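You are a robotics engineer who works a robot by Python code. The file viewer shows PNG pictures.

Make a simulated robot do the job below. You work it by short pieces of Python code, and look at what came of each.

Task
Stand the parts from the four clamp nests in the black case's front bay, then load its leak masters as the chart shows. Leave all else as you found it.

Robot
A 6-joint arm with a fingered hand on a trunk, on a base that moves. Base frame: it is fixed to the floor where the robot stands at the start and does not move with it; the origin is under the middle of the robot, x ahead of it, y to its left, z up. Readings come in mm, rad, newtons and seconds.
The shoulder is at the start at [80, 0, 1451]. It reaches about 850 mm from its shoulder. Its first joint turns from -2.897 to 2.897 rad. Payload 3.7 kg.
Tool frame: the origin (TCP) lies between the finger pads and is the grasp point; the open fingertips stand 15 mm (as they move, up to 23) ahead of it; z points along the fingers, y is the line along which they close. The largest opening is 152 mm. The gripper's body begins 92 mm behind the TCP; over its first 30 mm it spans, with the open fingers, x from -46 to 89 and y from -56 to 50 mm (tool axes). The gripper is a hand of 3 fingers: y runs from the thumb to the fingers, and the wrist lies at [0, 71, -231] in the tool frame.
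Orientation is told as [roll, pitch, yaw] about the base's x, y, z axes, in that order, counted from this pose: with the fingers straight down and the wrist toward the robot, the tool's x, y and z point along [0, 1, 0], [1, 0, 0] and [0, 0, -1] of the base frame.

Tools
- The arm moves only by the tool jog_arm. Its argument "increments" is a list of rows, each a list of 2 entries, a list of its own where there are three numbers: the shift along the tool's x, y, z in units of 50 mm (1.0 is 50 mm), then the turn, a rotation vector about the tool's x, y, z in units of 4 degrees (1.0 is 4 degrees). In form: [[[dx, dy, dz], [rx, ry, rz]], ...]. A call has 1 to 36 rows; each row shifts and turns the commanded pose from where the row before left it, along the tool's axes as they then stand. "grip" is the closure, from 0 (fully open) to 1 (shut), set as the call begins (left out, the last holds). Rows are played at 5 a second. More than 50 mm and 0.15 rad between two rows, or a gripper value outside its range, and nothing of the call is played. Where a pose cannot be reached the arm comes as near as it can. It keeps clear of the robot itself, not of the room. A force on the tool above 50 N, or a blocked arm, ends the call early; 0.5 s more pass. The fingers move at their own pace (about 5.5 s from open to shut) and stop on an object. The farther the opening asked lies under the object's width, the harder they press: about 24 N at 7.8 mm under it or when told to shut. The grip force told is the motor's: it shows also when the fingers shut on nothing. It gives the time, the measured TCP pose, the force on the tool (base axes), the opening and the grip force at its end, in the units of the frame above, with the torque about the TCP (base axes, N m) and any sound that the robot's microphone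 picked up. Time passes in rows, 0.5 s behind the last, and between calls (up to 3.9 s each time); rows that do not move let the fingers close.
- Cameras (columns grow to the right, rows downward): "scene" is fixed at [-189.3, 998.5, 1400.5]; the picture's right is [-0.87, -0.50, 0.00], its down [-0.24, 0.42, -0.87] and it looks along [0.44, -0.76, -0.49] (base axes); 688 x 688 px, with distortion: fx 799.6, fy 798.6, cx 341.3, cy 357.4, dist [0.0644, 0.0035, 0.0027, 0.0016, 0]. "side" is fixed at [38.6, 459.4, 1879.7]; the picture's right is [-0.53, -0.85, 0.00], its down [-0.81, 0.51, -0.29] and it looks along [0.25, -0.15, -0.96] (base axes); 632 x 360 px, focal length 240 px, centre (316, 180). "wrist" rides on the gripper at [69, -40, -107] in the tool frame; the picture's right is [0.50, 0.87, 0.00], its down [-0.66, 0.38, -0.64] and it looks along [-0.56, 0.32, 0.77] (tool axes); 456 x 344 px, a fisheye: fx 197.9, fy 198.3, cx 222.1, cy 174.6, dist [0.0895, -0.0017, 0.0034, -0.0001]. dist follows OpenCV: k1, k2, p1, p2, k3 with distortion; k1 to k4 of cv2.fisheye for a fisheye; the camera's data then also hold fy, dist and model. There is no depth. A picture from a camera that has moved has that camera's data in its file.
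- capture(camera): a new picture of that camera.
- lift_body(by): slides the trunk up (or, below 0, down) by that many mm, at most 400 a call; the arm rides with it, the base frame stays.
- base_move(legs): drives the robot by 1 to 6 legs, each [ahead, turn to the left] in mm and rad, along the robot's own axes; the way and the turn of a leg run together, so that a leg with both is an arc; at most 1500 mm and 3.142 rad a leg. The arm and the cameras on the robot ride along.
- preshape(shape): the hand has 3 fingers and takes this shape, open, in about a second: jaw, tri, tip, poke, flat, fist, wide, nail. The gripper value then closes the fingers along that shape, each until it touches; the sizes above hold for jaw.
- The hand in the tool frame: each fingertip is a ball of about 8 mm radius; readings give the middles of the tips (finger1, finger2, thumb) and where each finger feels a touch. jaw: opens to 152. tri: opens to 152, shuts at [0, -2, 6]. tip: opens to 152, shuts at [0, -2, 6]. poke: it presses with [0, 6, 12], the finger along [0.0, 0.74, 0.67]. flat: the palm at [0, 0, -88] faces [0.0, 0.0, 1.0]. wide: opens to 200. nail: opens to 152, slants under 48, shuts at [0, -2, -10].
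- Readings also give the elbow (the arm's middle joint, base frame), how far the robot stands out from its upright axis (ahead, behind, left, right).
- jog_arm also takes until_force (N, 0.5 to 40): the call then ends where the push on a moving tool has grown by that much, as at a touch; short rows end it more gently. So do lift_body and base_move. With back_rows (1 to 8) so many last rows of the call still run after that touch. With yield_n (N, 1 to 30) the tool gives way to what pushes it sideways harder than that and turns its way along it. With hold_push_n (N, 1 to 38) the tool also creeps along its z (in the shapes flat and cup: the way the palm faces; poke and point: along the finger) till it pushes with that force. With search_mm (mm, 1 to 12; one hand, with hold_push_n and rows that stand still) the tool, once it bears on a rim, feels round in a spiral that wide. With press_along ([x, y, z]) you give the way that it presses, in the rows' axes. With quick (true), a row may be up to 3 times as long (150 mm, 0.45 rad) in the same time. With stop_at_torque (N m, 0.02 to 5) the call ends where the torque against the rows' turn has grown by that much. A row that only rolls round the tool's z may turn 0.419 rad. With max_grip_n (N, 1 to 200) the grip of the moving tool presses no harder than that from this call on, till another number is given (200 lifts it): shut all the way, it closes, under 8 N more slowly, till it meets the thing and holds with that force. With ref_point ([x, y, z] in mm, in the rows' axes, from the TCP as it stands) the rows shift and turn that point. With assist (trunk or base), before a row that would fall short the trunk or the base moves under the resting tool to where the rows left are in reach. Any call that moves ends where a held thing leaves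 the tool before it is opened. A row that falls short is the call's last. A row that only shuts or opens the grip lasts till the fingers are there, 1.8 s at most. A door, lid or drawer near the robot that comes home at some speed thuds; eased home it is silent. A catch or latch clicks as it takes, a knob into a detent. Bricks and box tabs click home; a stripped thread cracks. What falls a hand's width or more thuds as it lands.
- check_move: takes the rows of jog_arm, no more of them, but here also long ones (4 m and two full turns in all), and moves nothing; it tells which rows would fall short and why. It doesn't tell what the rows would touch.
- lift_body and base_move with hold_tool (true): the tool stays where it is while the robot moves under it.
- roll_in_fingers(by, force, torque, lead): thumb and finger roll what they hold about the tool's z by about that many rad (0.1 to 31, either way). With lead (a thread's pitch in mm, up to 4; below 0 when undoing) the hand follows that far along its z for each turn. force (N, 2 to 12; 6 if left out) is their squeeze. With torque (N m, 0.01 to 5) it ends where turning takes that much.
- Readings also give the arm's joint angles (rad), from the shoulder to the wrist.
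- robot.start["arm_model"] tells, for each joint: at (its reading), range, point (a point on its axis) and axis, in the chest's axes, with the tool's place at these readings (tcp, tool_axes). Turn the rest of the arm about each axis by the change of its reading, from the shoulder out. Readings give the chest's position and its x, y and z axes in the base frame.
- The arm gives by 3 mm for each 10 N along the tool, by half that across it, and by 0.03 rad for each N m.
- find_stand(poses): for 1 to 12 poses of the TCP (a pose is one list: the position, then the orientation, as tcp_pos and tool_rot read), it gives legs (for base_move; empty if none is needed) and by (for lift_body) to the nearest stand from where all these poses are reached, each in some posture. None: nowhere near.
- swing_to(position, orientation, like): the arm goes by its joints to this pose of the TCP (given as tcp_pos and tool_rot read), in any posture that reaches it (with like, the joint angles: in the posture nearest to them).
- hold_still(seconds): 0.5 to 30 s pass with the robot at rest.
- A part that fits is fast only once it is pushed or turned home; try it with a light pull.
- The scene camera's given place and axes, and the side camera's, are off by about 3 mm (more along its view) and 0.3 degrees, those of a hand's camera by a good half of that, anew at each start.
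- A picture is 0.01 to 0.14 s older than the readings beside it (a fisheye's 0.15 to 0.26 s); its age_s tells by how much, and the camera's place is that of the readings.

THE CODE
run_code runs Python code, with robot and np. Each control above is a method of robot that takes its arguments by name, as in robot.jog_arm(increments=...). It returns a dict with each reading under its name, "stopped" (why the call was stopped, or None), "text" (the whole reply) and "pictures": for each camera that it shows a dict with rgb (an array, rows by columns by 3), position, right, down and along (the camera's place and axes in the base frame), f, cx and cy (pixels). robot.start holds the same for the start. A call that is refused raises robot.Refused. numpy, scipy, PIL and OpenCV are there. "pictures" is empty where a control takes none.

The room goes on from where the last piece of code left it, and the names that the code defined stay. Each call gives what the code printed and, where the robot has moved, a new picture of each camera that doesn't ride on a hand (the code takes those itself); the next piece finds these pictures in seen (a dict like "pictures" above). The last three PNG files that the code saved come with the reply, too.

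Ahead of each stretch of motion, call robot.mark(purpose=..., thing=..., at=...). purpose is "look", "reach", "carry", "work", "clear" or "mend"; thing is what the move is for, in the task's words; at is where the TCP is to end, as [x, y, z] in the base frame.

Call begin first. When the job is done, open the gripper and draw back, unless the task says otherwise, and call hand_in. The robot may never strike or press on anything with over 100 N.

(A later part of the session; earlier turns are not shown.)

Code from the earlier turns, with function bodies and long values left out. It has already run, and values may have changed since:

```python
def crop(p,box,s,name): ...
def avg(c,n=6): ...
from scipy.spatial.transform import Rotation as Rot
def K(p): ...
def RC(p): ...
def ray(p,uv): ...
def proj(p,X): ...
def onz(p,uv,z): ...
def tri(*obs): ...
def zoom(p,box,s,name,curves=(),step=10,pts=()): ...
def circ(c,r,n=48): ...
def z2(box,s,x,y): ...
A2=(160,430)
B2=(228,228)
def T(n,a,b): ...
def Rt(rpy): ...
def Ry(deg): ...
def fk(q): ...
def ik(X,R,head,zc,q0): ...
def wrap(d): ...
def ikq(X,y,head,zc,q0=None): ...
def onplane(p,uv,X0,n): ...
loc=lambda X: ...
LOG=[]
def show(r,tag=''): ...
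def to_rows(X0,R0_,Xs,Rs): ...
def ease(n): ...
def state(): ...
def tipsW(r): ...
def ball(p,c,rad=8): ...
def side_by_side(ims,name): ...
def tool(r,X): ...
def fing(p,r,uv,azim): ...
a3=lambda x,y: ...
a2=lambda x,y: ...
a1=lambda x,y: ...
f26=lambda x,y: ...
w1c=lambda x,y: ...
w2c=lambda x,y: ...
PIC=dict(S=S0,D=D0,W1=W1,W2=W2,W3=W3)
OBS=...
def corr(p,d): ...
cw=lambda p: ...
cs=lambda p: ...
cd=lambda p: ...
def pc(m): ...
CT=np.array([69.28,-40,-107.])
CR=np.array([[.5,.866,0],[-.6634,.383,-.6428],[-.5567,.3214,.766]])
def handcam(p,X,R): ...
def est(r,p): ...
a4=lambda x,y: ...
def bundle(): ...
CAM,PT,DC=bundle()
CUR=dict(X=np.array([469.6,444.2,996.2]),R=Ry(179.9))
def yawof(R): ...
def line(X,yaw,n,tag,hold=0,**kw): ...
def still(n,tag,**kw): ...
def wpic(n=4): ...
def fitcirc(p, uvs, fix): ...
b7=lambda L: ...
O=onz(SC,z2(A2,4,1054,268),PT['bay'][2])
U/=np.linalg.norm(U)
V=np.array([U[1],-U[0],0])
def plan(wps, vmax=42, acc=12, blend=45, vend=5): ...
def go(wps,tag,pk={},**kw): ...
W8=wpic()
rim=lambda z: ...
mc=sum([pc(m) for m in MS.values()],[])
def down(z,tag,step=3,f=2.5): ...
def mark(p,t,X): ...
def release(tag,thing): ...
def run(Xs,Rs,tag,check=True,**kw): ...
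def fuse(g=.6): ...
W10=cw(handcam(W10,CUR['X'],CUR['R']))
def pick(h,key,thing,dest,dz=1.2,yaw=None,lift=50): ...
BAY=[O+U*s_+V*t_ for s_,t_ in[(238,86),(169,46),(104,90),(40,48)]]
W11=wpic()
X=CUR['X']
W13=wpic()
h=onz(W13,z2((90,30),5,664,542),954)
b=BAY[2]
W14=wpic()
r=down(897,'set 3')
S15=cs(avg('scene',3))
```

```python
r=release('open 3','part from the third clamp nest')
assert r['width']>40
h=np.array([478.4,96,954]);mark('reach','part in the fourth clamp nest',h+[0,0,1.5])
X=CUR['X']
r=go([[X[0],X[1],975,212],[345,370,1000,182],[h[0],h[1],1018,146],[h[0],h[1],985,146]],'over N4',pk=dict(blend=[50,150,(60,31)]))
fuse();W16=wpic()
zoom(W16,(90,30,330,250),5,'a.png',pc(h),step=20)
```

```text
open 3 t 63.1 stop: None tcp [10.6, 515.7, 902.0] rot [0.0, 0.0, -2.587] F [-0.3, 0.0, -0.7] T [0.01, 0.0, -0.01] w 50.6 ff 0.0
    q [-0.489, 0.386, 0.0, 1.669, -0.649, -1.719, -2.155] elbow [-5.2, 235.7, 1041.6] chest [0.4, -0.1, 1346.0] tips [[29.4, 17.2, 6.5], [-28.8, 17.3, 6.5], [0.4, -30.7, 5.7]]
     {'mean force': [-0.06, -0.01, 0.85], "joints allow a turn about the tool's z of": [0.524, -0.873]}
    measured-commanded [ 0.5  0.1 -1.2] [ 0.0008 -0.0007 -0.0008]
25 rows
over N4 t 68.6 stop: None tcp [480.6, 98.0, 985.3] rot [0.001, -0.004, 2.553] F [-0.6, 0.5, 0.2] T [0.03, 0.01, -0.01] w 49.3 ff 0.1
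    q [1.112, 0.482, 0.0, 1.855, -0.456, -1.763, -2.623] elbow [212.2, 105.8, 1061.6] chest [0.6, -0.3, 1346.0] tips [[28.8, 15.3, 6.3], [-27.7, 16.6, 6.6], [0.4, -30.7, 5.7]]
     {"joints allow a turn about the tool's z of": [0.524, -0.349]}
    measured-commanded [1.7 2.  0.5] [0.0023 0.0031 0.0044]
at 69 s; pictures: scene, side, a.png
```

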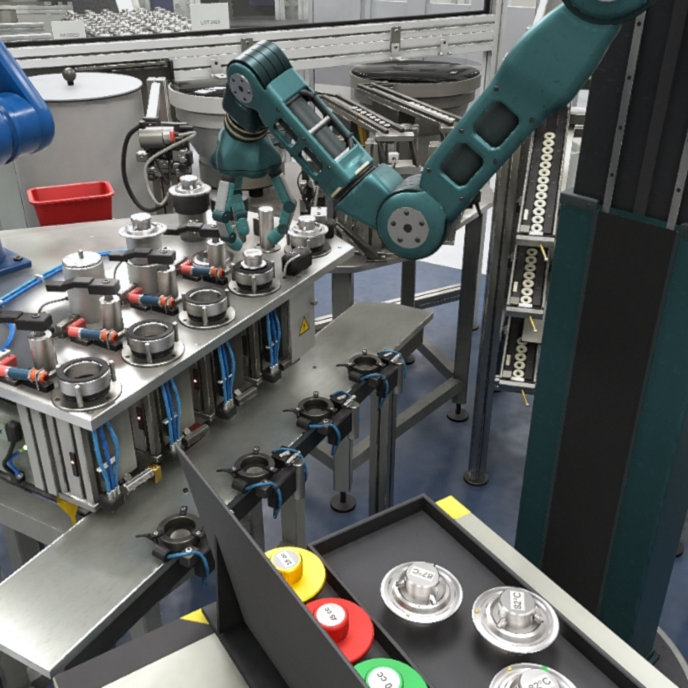

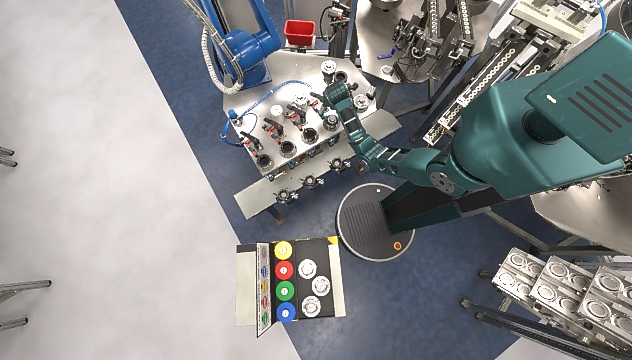

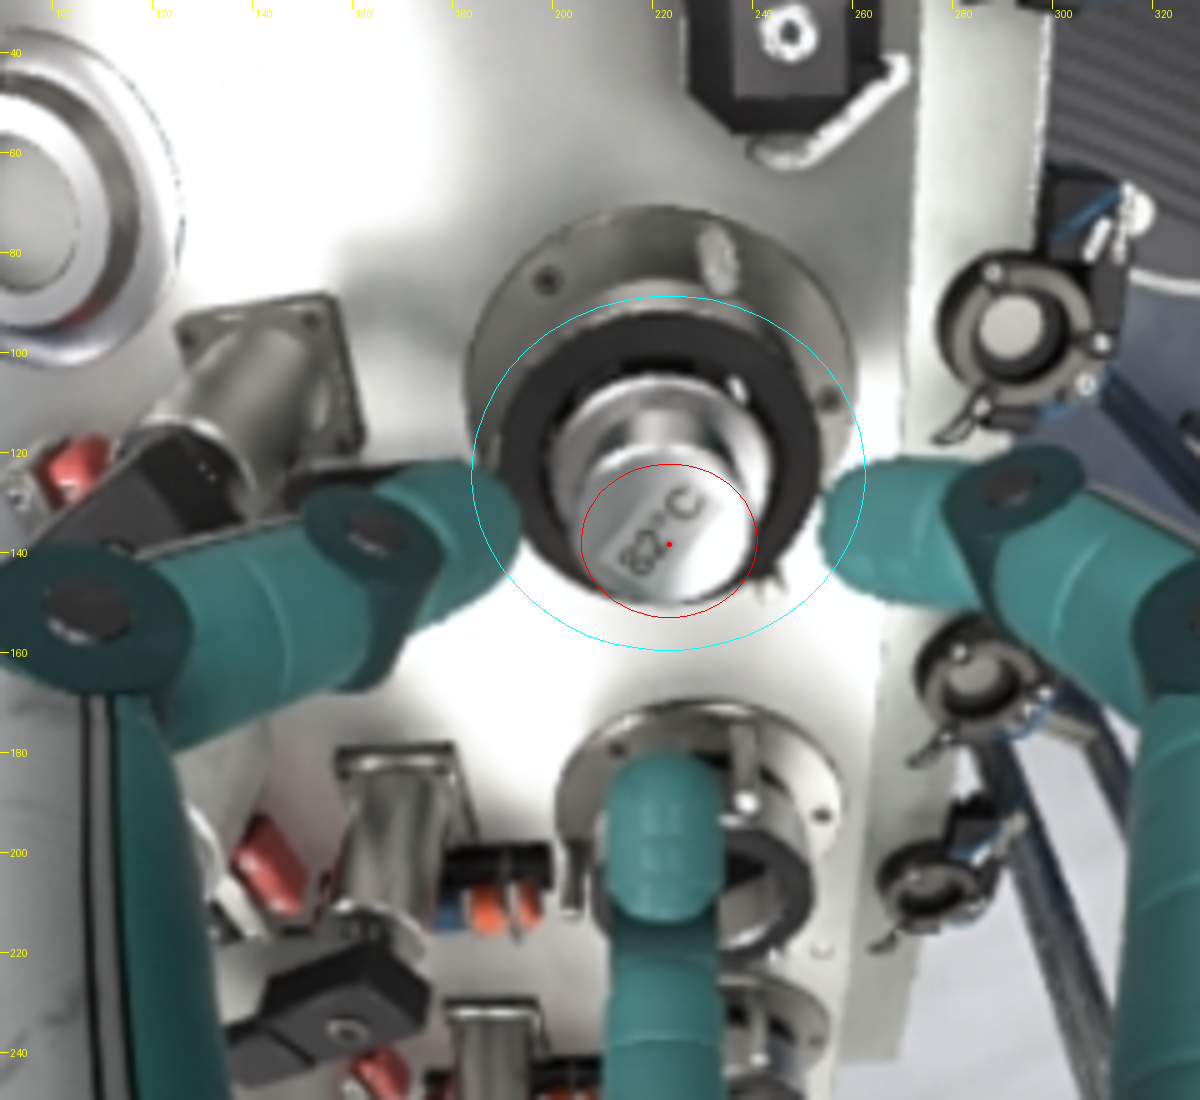

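```python
q5=lambda L:[z2((90,30),5,*q) for q in L]
h=onz(W16,z2((90,30),5,661,530),954);print('h4',h)
print('ring4',fitcirc(W16,q5([(502,445),(530,372),(590,324),(660,310),(735,326),(795,377),(821,450),(810,520),(775,568),(560,577)]),dict(z=931.5)))
r=pick(h,'N4','part from the fourth clamp nest',BAY[3]+[0,0,48],dz=1.8)
```

```text
h4 [479.53602743  93.30613723 954.        ]
ring4 (array([479.6,  93.9, 931.5]), np.float64(28.9), 0.32)
at N4 t 70.3 stop: None tcp [480.8, 94.1, 955.3] rot [0.001, -0.002, 2.553] F [0.5, 0.9, 0.0] T [0.0, 0.0, 0.01] w 49.3 ff 0.0
    q [1.121, 0.433, 0.0, 1.808, -0.445, -1.674, -2.588] elbow [196.1, 100.2, 1051.6] chest [0.6, -0.2, 1346.0] tips [[28.8, 15.3, 6.3], [-27.7, 16.6, 6.6], [0.4, -30.7, 5.7]]
     {"joints allow a turn about the tool's z of": [0.698, -0.349]}
    measured-commanded [ 1.4  0.4 -0.4] [0.0014 0.0025 0.0019]
grip N4 t 72.6 stop: None tcp [480.9, 94.1, 955.2] rot [0.001, -0.002, 2.553] F [0.4, -0.8, -0.2] T [0.04, -0.03, -0.02] w 22.7 ff 13.8
    q [1.121, 0.433, 0.0, 1.808, -0.445, -1.674, -2.587] elbow [196.1, 100.2, 1051.6] chest [0.6, -0.3, 1346.0] tips [[17.5, 10.8, 6.5], [-17.0, 10.6, 5.7], [-0.3, -17.8, 6.0]]
     {'mean force': [0.16, -0.05, 0.01], 'touch': [[13.0, 7.7, 6.5], [-14.0, 8.6, 6.0], [0.2, -12.5, 5.9]], "joints allow a turn about the tool's z of": [0.698, -0.349]}
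    measured-commanded [ 1.5  0.4 -0.5] [0.0015 0.0022 0.0019]
lift N4 t 75.1 stop: None tcp [480.3, 94.0, 1004.8] rot [-0.001, -0.002, 2.553] F [0.4, -0.5, -0.9] T [-0.01, -0.02, -0.01] w 22.7 ff 19.7
    q [1.122, 0.517, 0.0, 1.885, -0.456, -1.815, -2.658] elbow [221.8, 103.0, 1067.0] chest [0.7, -0.2, 1346.0] tips [[17.5, 10.8, 6.5], [-17.9, 10.9, 5.4], [0.1, -16.6, 5.6]]
     {'touch': [[12.4, 8.0, 6.0], [-14.0, 7.9, 5.6], [0.5, -11.5, 6.6]], "joints allow a turn about the tool's z of": [0.524, -0.349]}
    measured-commanded [ 1.  -0.1 -0.9] [0.0023 0.0009 0.0024]
at 75 s; pictures: scene, side, a.png, b.png
```

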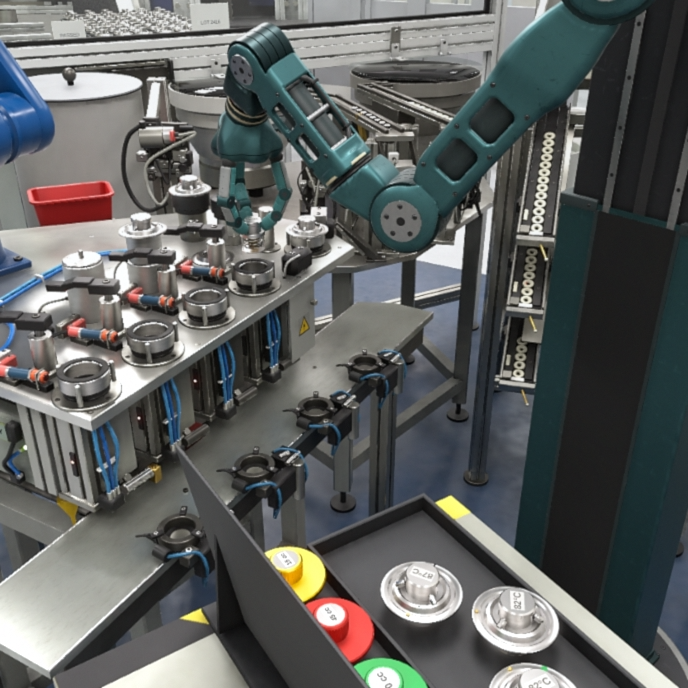

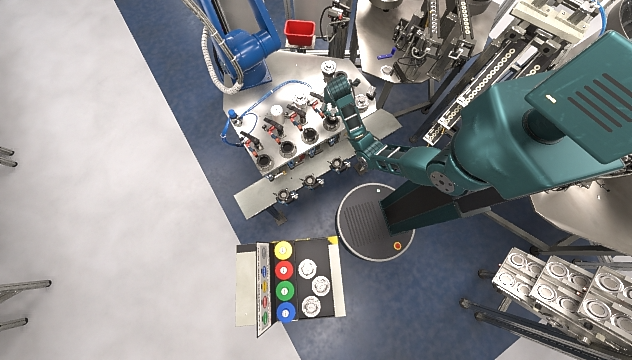

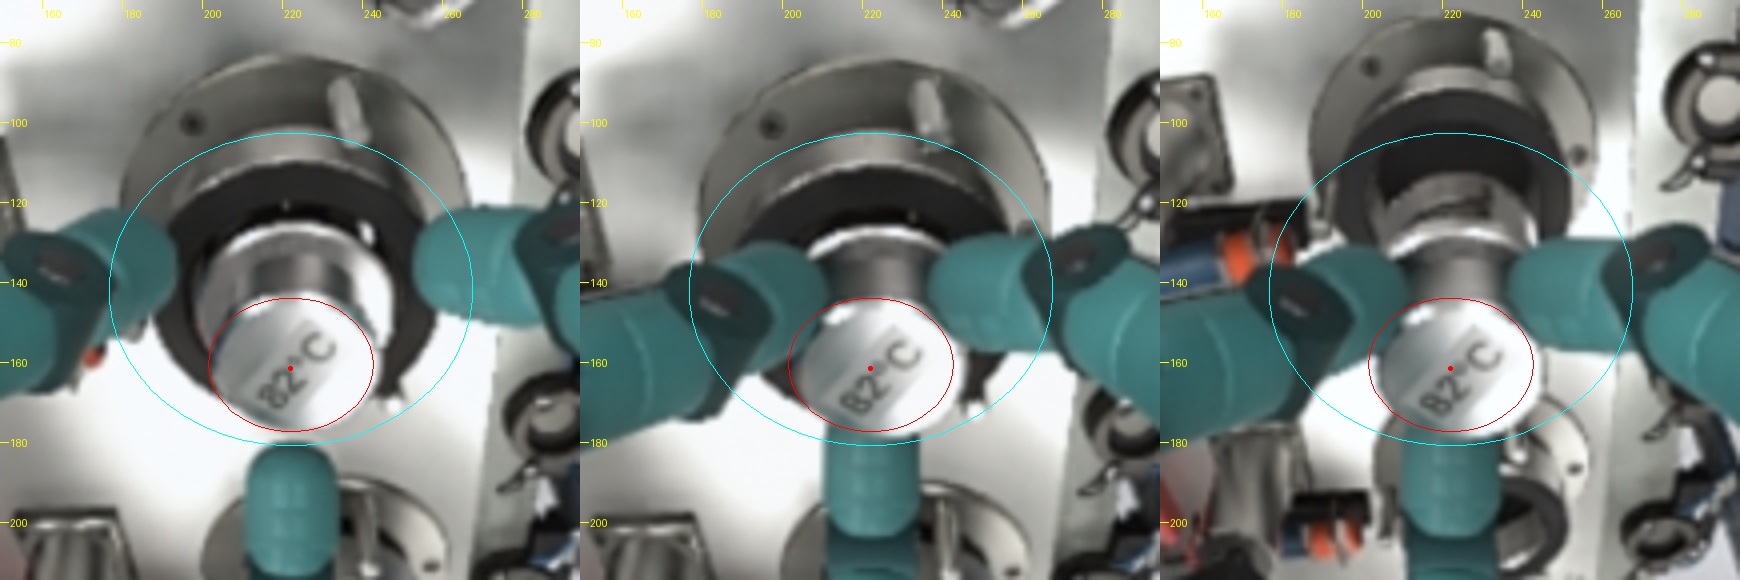

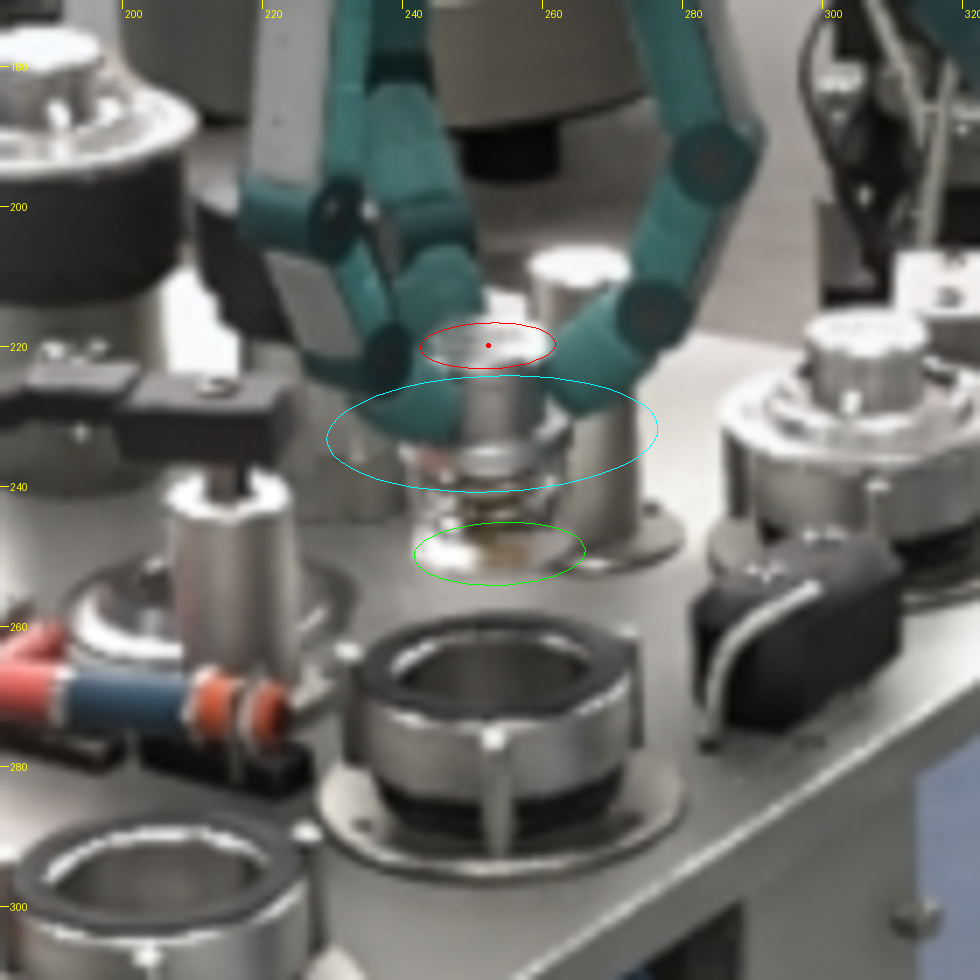

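```python
fuse()
BAY[3]=O+U*38+V*58
b=BAY[3]
r=go([[330,370,1000,184],[b[0],b[1],970,218],[b[0],b[1],910,218]],'over bay 3',pk=dict(blend=[150,45]))
fuse();W17=wpic()
r=down(897,'set 4')
W18=wpic();S18=cs(avg('scene',3))
zoom(W17,(0,0,456,344),2.8,'a.png',[(rim(872),'yellow')]+mc,step=50)
zoom(S18,(280,440,588,688),3.5,'b.png',[(rim(872),'yellow')]+pc(CUR['X']),step=50)
```

```text
23 rows
over bay 3 t 80.2 stop: None tcp [54.2, 456.6, 907.9] rot [0.002, 0.004, -2.478] F [-0.2, -0.1, -1.2] T [0.0, 0.03, -0.03] w 23.0 ff 14.1
    q [-0.389, 0.202, 0.0, 1.97, -0.579, -1.712, -2.375] elbow [15.7, 179.0, 1018.6] chest [0.4, -0.1, 1346.0] tips [[17.5, 10.8, 6.5], [-17.9, 10.9, 5.4], [-0.1, -18.2, 6.0]]
     {'touch': [[12.2, 8.1, 5.7], [-12.9, 8.2, 6.5], [0.3, -11.8, 5.4]], "joints allow a turn about the tool's z of": [0.524, -0.698]}
    measured-commanded [ 0.2 -0.1 -2.2] [-0.0007 -0.0043  0.0001]
set 4 t 81.5 stop: stopped in row 4: the force on the tool changed by as much as was asked; the commanded pose now lies on the row's line, as far along as the tool got tcp [54.2, 457.5, 901.8] rot [0.002, 0.004, -2.478] F [0.3, 0.4, 0.2] T [0.01, -0.03, 0.0] w 23.3 ff 16.1
    q [-0.389, 0.195, 0.0, 1.955, -0.578, -1.695, -2.363] elbow [17.1, 178.5, 1017.4] chest [0.4, -0.1, 1346.0] tips [[17.5, 10.8, 6.5], [-17.9, 10.9, 5.4], [-0.1, -18.2, 6.0]]
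     {'touch': [[11.4, 7.8, 5.5], [-13.1, 7.6, 6.2], [0.2, -11.9, 6.1]], "joints allow a turn about the tool's z of": [0.524, -0.698], 'stopped in row 4': "the force on the tool changed by as much as was asked; the commanded pose now lies on the row's line, as far along as the tool got"}
    measured-commanded [ 0.1 -0.   4.7] [ 0.0003 -0.0016  0.0003]
at 81 s; pictures: scene, side, a.png, b.png
```

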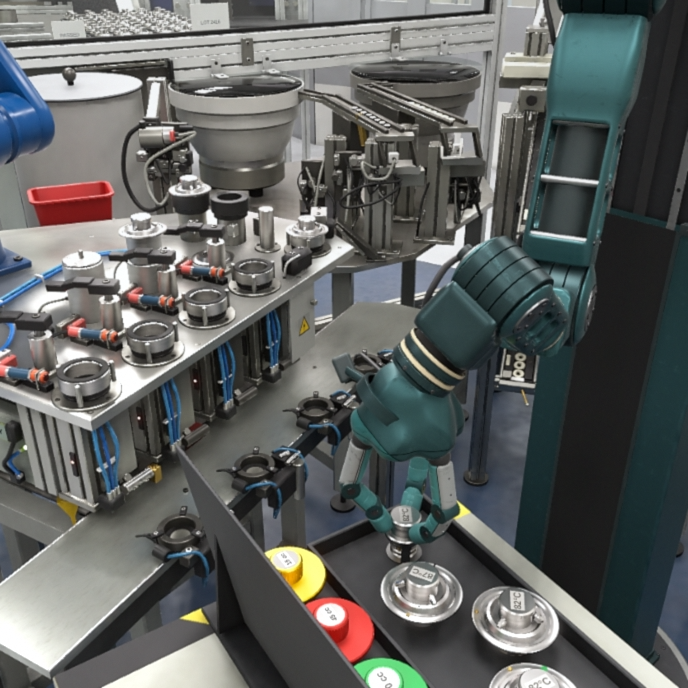

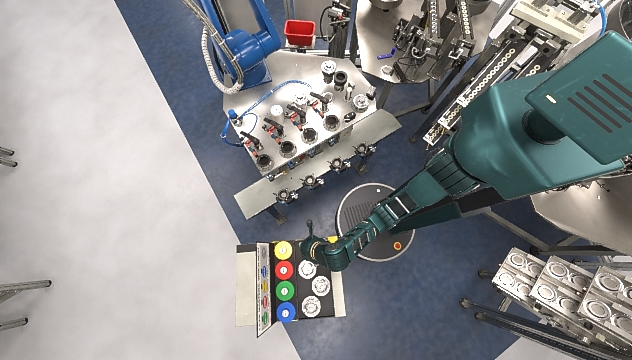

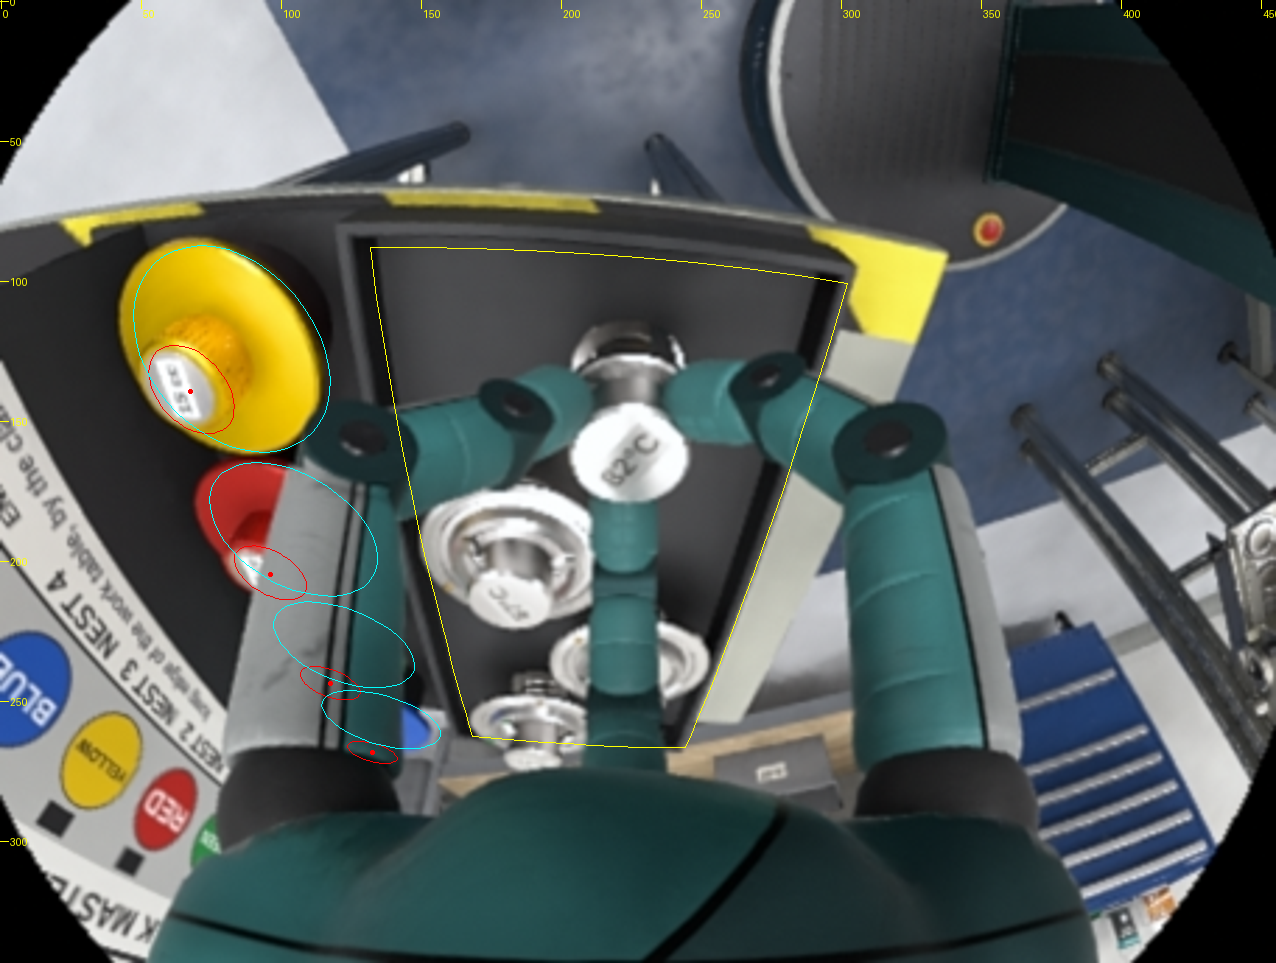

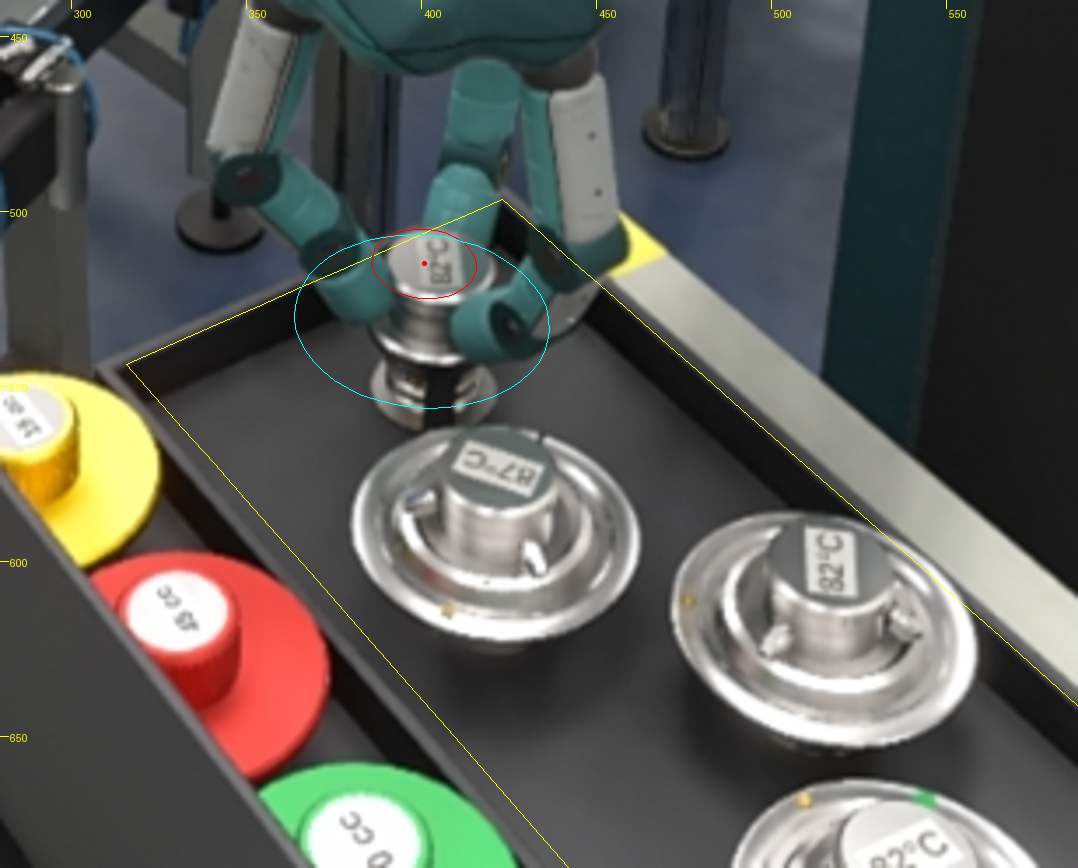

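```python
def br(p,g=.6):
    q=dict(p);q['rgb']=255*(np.asarray(p['rgb'])/255.)**g;return q
side_by_side([zoom(br(W17),(0,60,140,300),5,None,step=20),zoom(br(W14),(0,0,170,240),5,None,step=20)],'a.png')
side_by_side([zoom(br(W8),(0,20,170,300),4.3,None,step=20),zoom(br(W11),(0,20,170,300),4.3,None,step=20)],'b.png')
```

```text
at 81 s; pictures: a.png, b.png
```

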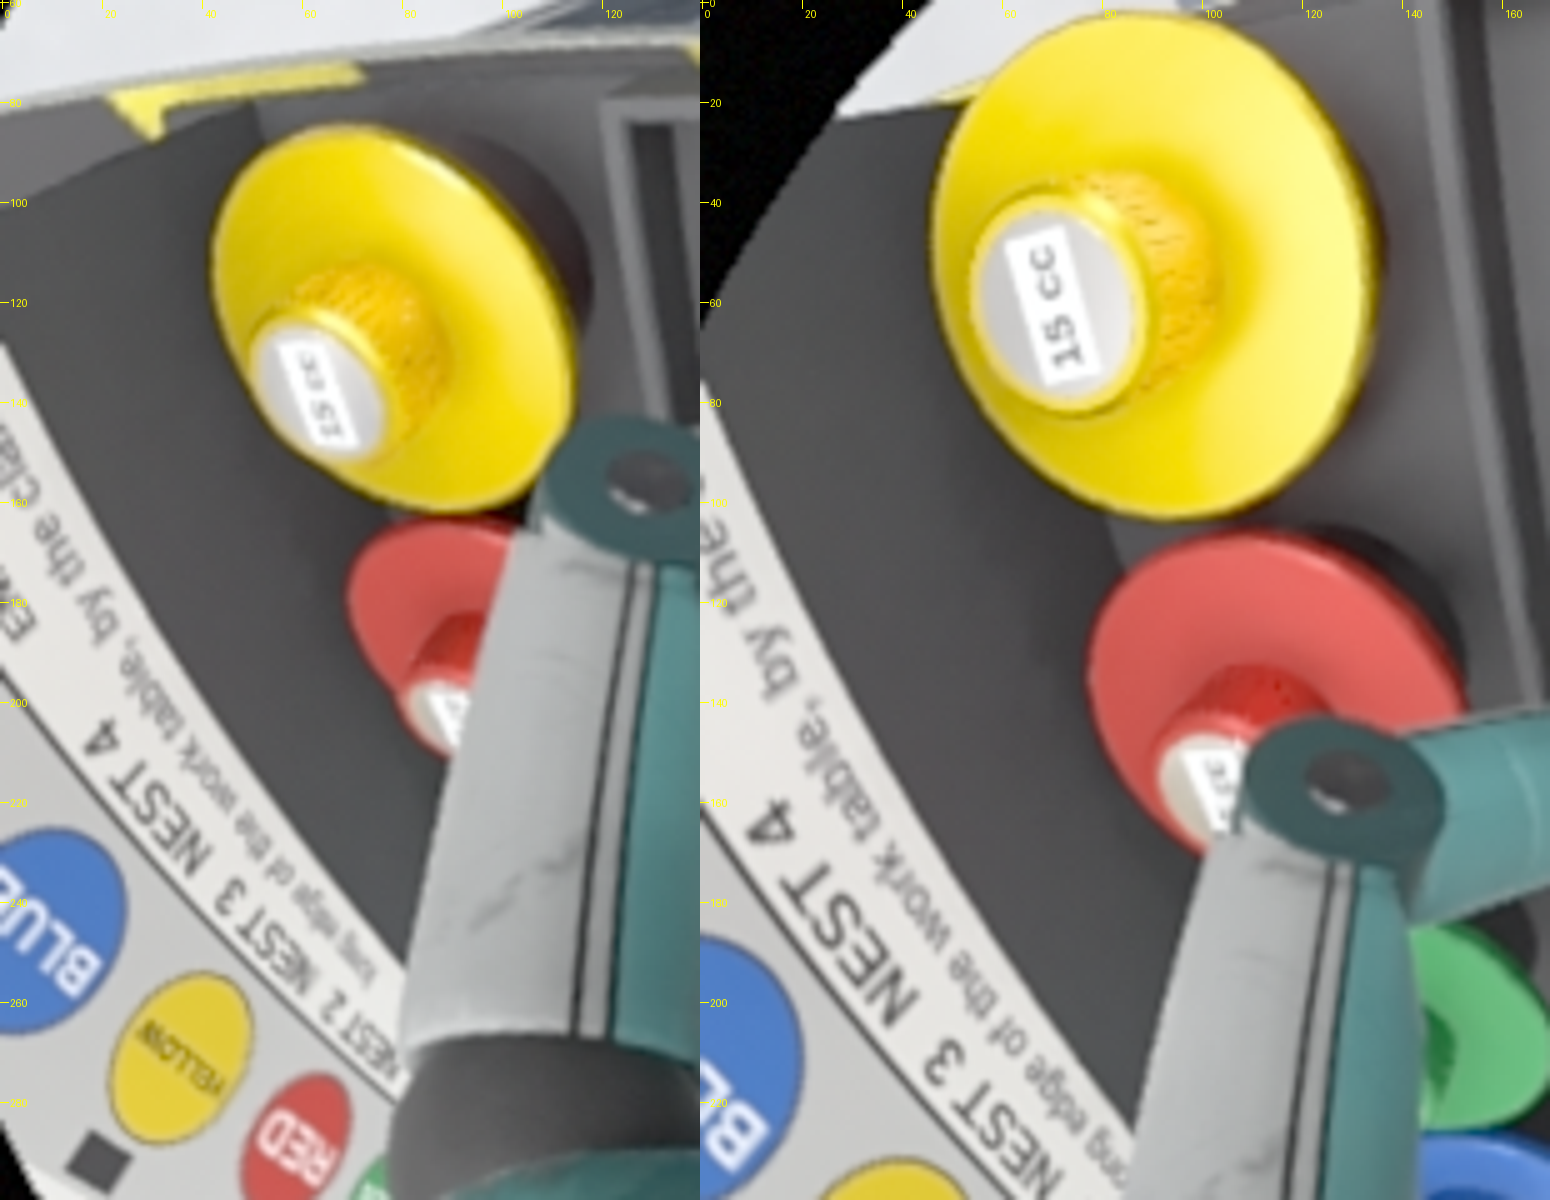

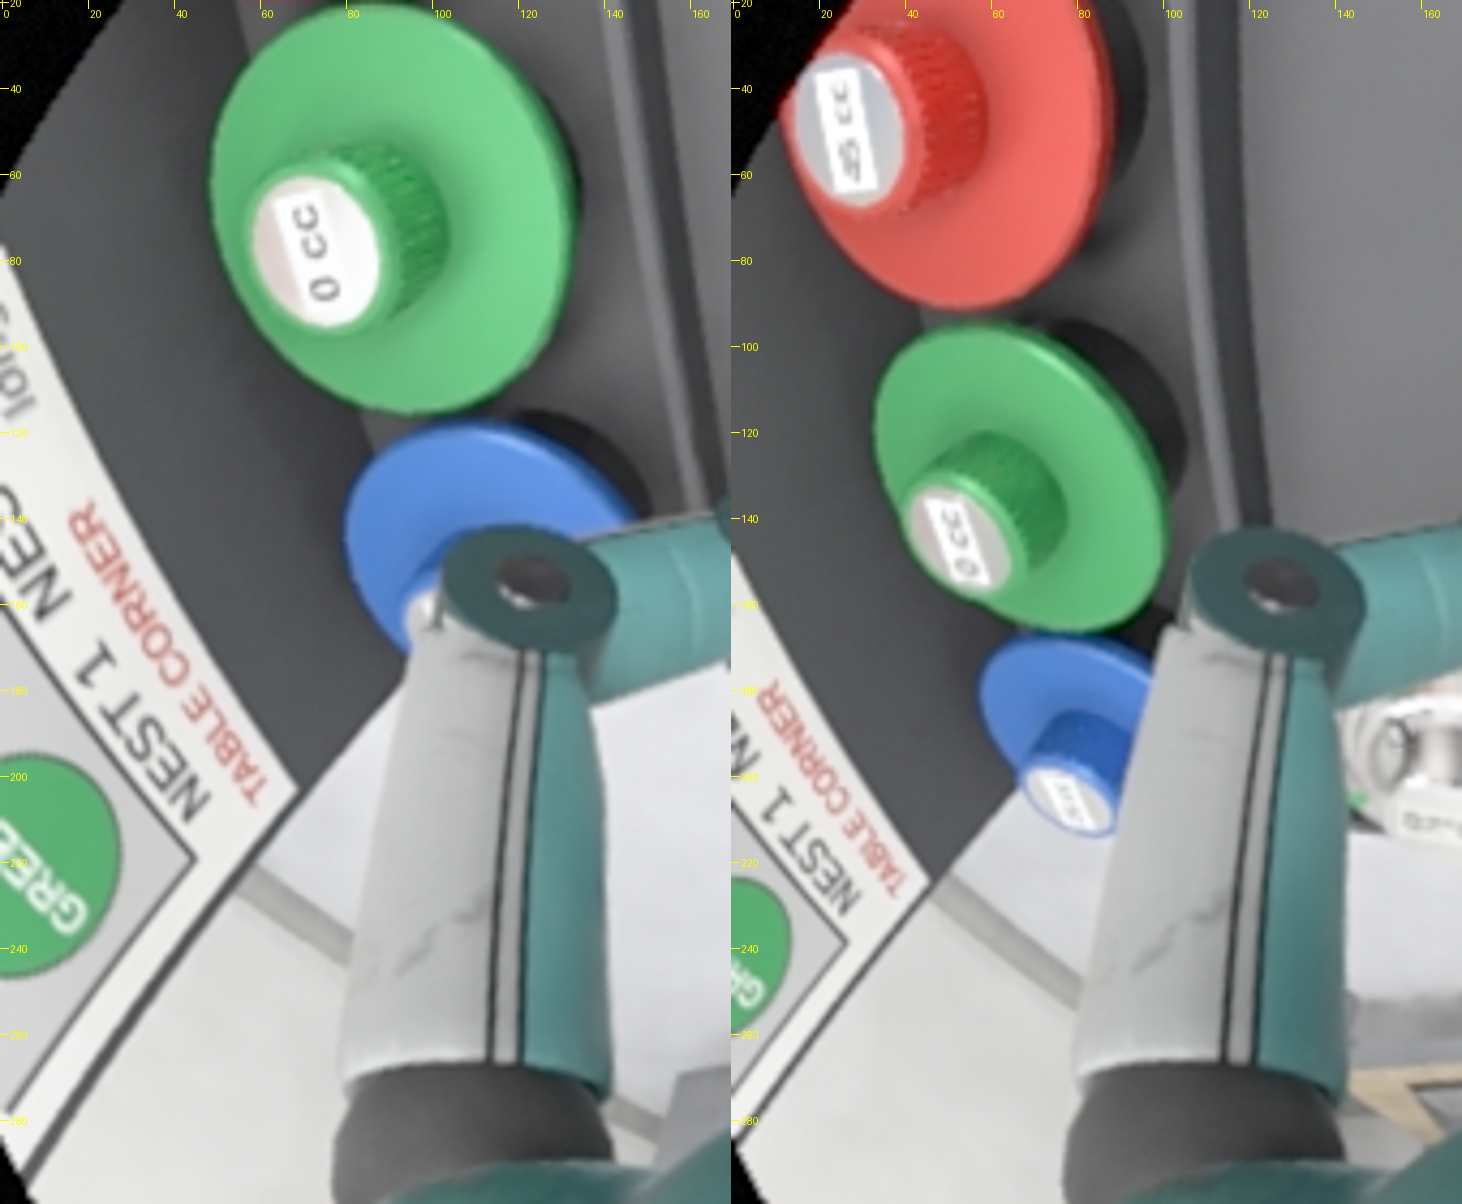

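```python
def undo(p): return corr(p,-DC[2])
def adj(p,d,rv,g=.8):
    p=undo(p);R=RC(p).T@CR;X=p['position']-R@CT
    return handcam(p,X+g*np.array(d),Rot.from_rotvec(g*np.array(rv)).as_matrix()@R)
PIC['W8']=adj(W8,[-.85,1.8,.7],[-.0018,.0029,-.0038]);PIC['W11']=adj(W11,[-.7,-1.3,-.2],[-.0028,.0024,-.0003])
PIC['W14']=undo(W14);PIC['W17']=undo(W17);PIC['W10']=undo(W10);PIC['W13']=undo(W13);PIC['W16']=adj(W16,[1,.4,-.3],[.0015,.0018,.002])
p17=lambda x,y:z2((0,60),5,x,y);p14=lambda x,y:z2((0,0),5,x-700,y);p8=lambda x,y:z2((0,20),4.3,x,y);p11=lambda x,y:z2((0,20),4.3,x-731,y)
f28=lambda x,y:z2((0,0),2.8,x,y)
OBS['yellow'].update(W17=p17(319,395),W14=p14(1053,304))
OBS['red'].update(W11=p11(847,130));OBS['green'].update(W8=p8(316,252),W11=p11(958,541))
OBS['blue']=dict(W11=p11(1068,799),D=z2(B2,9,517,769))
OBS['ch1']=dict(W8=p8(299,791),W11=p11(931,881));OBS['ch2']=dict(W8=p8(196,860),W11=p11(848,942))
OBS['ch4']=dict(W17=p17(102,738),W14=p14(769,820));OBS['chY']=dict(W17=f28(102,761),W14=f28(103,712),D=z2(B2,9,329,523))
OBS['chsq']=dict(W17=f28(55,818),W14=f28(42,785));OBS['chsq2']=dict(W17=f28(130,862),W14=f28(148,848))
OBS['bay2']=dict(S=z2(A2,4,590,459),W17=p17(602,98));OBS['bay']['W17']=f28(857,269);OBS['tape'].update(W17=f28(948,254),W14=f28(1072,28))
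OBS['h2']['W10']=z2((90,30),5,663,545);OBS['c2']['W10']=z2((90,30),5,243,174);OBS['c2']['W13']=z2((90,30),5,333,1020)
OBS['h3']['W13']=z2((90,30),5,664,542);OBS['h4']['W16']=z2((90,30),5,661,530)
s18=lambda x,y:z2((280,440),3.5,x,y)
OBS['p3']=dict(S=s18(498,469),W17=f28(510,600));OBS['p2']=dict(S=s18(830,560),W14=f28(764,603))
CAM,PT,DC=bundle()
U=PT['blue']-PT['yellow'];U[2]=0;U/=np.linalg.norm(U);V=np.array([U[1],-U[0],0]);print(np.degrees(np.arctan2(V[1],V[0])))
for k,v in PT.items(): print(k,v.round(1),(loc(v)-loc(PT['yellow'])).round(1))
```

```text
rms 0.81 max 3.9
[[ 1.6915 -5.0977  5.8808  0.0074 -0.0029 -0.0022]
 [ 0.9913 -1.2754  2.2157  0.0002 -0.0045 -0.004 ]
 [ 0.1739 -0.1804  0.8048  0.0029  0.0021 -0.0032]
 [ 1.0004  0.4661 -0.404   0.0001 -0.0007  0.0005]
 [ 0.2249  0.2381  0.8874  0.0008  0.0018 -0.0035]
 [ 0.5241 -0.4838  0.0221 -0.      0.0007 -0.0018]
 [-0.2159 -0.952   0.292  -0.0005  0.      0.0003]
 [-0.1766  0.2563  0.019   0.0001  0.      0.0001]
 [ 0.4761  0.0509  0.3711  0.     -0.0004  0.    ]
 [ 0.5676 -0.1651 -0.3399  0.0001 -0.0008  0.0007]
 [ 0.0692 -0.1976  0.1918 -0.0002 -0.0003  0.0003]
 [-0.3516 -0.002  -1.0884 -0.0001  0.0001  0.0001]
 [ 0.0112  0.6107 -0.011   0.0004 -0.      0.0001]
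 [ 0.2472 -0.0057 -0.0004 -0.     -0.0001 -0.    ]]
62.4096232427804
h1 [471.8 445.  954.1] [-367.9   61.7   52.6]
h2 [473.6 329.5 952.6] [-422.9  -39.8   51.1]
h3 [476.2 213.7 953.3] [-478.9 -141.2   51.8]
h4 [480.   95.4 951.2] [-537.  -244.3   49.7]
h5 [489.  -69.2 952.1] [-621.2 -386.    50.6]
g1 [477.7 476.4 935.8] [-358.5   92.3   34.3]
g2 [466.5 413.9 935.8] [-377.5   31.7   34.3]
c1 [551.3 431.5 976.5] [-444.5   86.6   75. ]
c2 [552.8 315.6 974.8] [-499.6  -15.4   73.3]
bolt [438.3 445.3 903.5] [-338.    46.5    2. ]
bolt2 [491.8 417.  903.3] [-398.5   46.2    1.8]
corner [429.8 482.2 896.3] [-313.4   75.3   -5.2]
yellow [117.3 560.6 901.5] [0. 0. 0.]
red [ 51.5 594.5 901.4] [74.  -0.4 -0.1]
green [-14.1 628.3 901.6] [147.7  -0.8   0.1]
bay [ 63.6 384.3 871.1] [ -34.1 -181.1  -30.4]
tape [ 48.2 344.6 846.6] [ -38.9 -223.4  -54.9]
lid [ 182.7  608.8 1031.4] [-35.7  73.1 129.9]
gold [492.3 421.  936.2] [-397.1   50.    34.7]
blue [-79.  663.1 901.2] [221.4   0.   -0.3]
ch1 [-82.9 722.4 914.7] [252.3  50.7  13.2]
ch2 [-72.5 722.4 942.1] [243.1  55.5  40.6]
ch4 [ 97.7 631.6 935.3] [50.2 53.9 33.8]
chY [ 41.3 668.1 966.8] [117.   60.1  65.3]
chsq [ 45.3 675.8 992.3] [117.1  68.8  90.8]
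chsq2 [  2.1 695.5 992.8] [164.5  66.2  91.3]
bay2 [128.8 507.7 870.2] [-34.7 -41.5 -31.3]
p3 [  7.  515.8 899.7] [ 76.9 -90.8  -1.8]
p2 [-72.7 504.3 901. ] [ 142.2 -137.8   -0.5]
at 81 s; pictures: none, as the robot has not moved
```

```python
for q in[(657,146),(458,133),(1022,415),(1108,365)]: X=onz(CAM['W17'],f28(*q),0);print('foot',X.round(0),loc(X))
for q in[(200+318/4,30+755/4),(200+645/4,30+560/4)]: print('foot',onz(CAM['D'],q,0).round(0))
def ik2(X,y,bx,by,head,zc):
    return ikq(np.array(X)-[bx,by,0],y,head,zc)
def ok(X,y,*a):
    q,e=ik2(X,y,*a);return e<.3 and q[5]>-1.975 and q[6]>-2.92 and q[3]>.42
NP=[np.array([472,444.7,954.]),np.array([474.3,328.7,954]),np.array([476.4,212.4,954]),np.array([480.1,94,954])]
for head,d,zc in[(72.4,0,1346),(72.4,45,1300),(72.4,60,1346),(90,45,1346),(100,45,1346),(100,50,1365),(110,50,1365),(110,60,1380),(120,60,1380)]:
    a=(d*np.cos(np.radians(head)),d*np.sin(np.radians(head)),head,zc)
    print(head,d,zc,{k:[int(ok([*PT[k][:2],z],184,*a)) for z in(902,955,985)] for k in('yellow','red','green','blue')},
      [[y for y in(140,148,192,200) if all(ok([*n[:2],z],y,*a) for z in(954,1005))] for n in NP])
```

```text
foot [ 14. 411.   0.] [52.7 -0.6  0. ]
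foot [172. 710.  -0.] [ 51.  336.9  -0. ]
foot [-808. -242.   -0.] [ 478.1 -960.5   -0. ]
foot [-740. -490.    0.] [  302.7 -1148.7     0. ]
foot [402. 558.   0.]
foot [ 391. -214.    0.]
72.4 0 1346 {'yellow': [1, 1, 1], 'red': [1, 1, 1], 'green': [1, 1, 1], 'blue': [0, 0, 0]} [[140, 148, 192, 200], [140, 148, 192], [140, 148], [140, 148]]
72.4 45 1300 {'yellow': [1, 0, 0], 'red': [1, 0, 0], 'green': [1, 0, 0], 'blue': [1, 1, 0]} [[140, 148, 192, 200], [148], [], [140, 148]]
72.4 60 1346 {'yellow': [1, 0, 0], 'red': [1, 0, 0], 'green': [1, 0, 0], 'blue': [1, 1, 1]} [[140, 148, 192, 200], [140, 148], [140, 148], [140, 148]]
90 45 1346 {'yellow': [1, 1, 0], 'red': [1, 1, 0], 'green': [1, 1, 0], 'blue': [1, 1, 1]} [[140, 148, 192, 200], [140, 148], [140, 148], [140, 148]]
100 45 1346 {'yellow': [1, 1, 1], 'red': [1, 1, 0], 'green': [1, 1, 0], 'blue': [1, 1, 1]} [[140, 148, 192, 200], [140, 148], [140, 148], [140, 148]]
100 50 1365 {'yellow': [1, 1, 1], 'red': [1, 1, 1], 'green': [1, 1, 1], 'blue': [1, 1, 1]} [[140, 148, 192, 200], [140, 148], [140, 148], [140, 148]]
110 50 1365 {'yellow': [1, 1, 1], 'red': [1, 1, 1], 'green': [1, 1, 1], 'blue': [1, 1, 1]} [[192, 200], [140, 148], [140, 148], [140, 148]]
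110 60 1380 {'yellow': [1, 1, 1], 'red': [1, 1, 1], 'green': [1, 1, 1], 'blue': [1, 1, 1]} [[192], [140, 148], [140, 148], [140, 148]]
120 60 1380 {'yellow': [1, 1, 1], 'red': [1, 1, 1], 'green': [1, 1, 1], 'blue': [1, 1, 1]} [[192, 200], [140, 148], [140, 148], [140, 148]]
at 81 s; pictures: none, as the robot has not moved
```

```python
r=release('open 4','part from the fourth clamp nest')
assert r['width']>40
MS={k:PT[k].copy() for k in('yellow','red','green','blue')}
h=MS['yellow'];mark('reach','yellow leak master',h+[0,0,1])
X=CUR['X']
r=go([[X[0],X[1],950,216],[h[0],h[1],952,184],[h[0],h[1],928,183]],'over yellow',pk=dict(blend=[(25,45),(45,22)]))
fuse();W19=wpic();S19=cs(avg('scene',3))
zoom(W19,(0,0,456,344),3,'a.png',pc(h),step=20)
zoom(W19,(160,70,290,190),8,'b.png',pc(h),step=20)
zoom(S19,(160,380,460,640),3.5,'c.png',pc(h),step=20)
```

```text
open 4 t 82.8 stop: None tcp [54.2, 457.5, 901.6] rot [0.004, 0.004, -2.478] F [-0.7, -0.6, 1.2] T [0.0, 0.0, 0.02] w 48.3 ff 0.0
    q [-0.389, 0.194, 0.0, 1.955, -0.578, -1.695, -2.363] elbow [17.1, 178.5, 1017.4] chest [0.4, -0.1, 1346.0] tips [[27.8, 15.9, 5.9], [-27.9, 16.1, 6.5], [0.4, -30.6, 5.9]]
     {'mean force': [-0.07, 0.02, 0.41], "joints allow a turn about the tool's z of": [0.524, -0.698]}
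    measured-commanded [ 0.1 -0.  -0.2] [-0.0006 -0.0023  0.0002]
11 rows
over yellow t 85.4 stop: None tcp [119.2, 562.2, 928.7] rot [0.002, 0.0, -3.09] F [0.6, 0.4, 0.1] T [0.0, 0.02, -0.02] w 48.9 ff 0.0
    q [-0.26, 0.627, 0.0, 1.339, -0.721, -1.812, -1.906] elbow [34.3, 303.0, 1092.5] chest [0.5, -0.2, 1346.0] tips [[27.8, 15.9, 5.9], [-27.9, 16.1, 6.5], [0.4, -30.6, 5.9]]
     {"joints allow a turn about the tool's z of": [0.349, -1.047]}
    measured-commanded [0.2 1.2 0.8] [-0.0024 -0.0004 -0.0007]
at 85 s; pictures: scene, side, a.png, b.png, c.png
```

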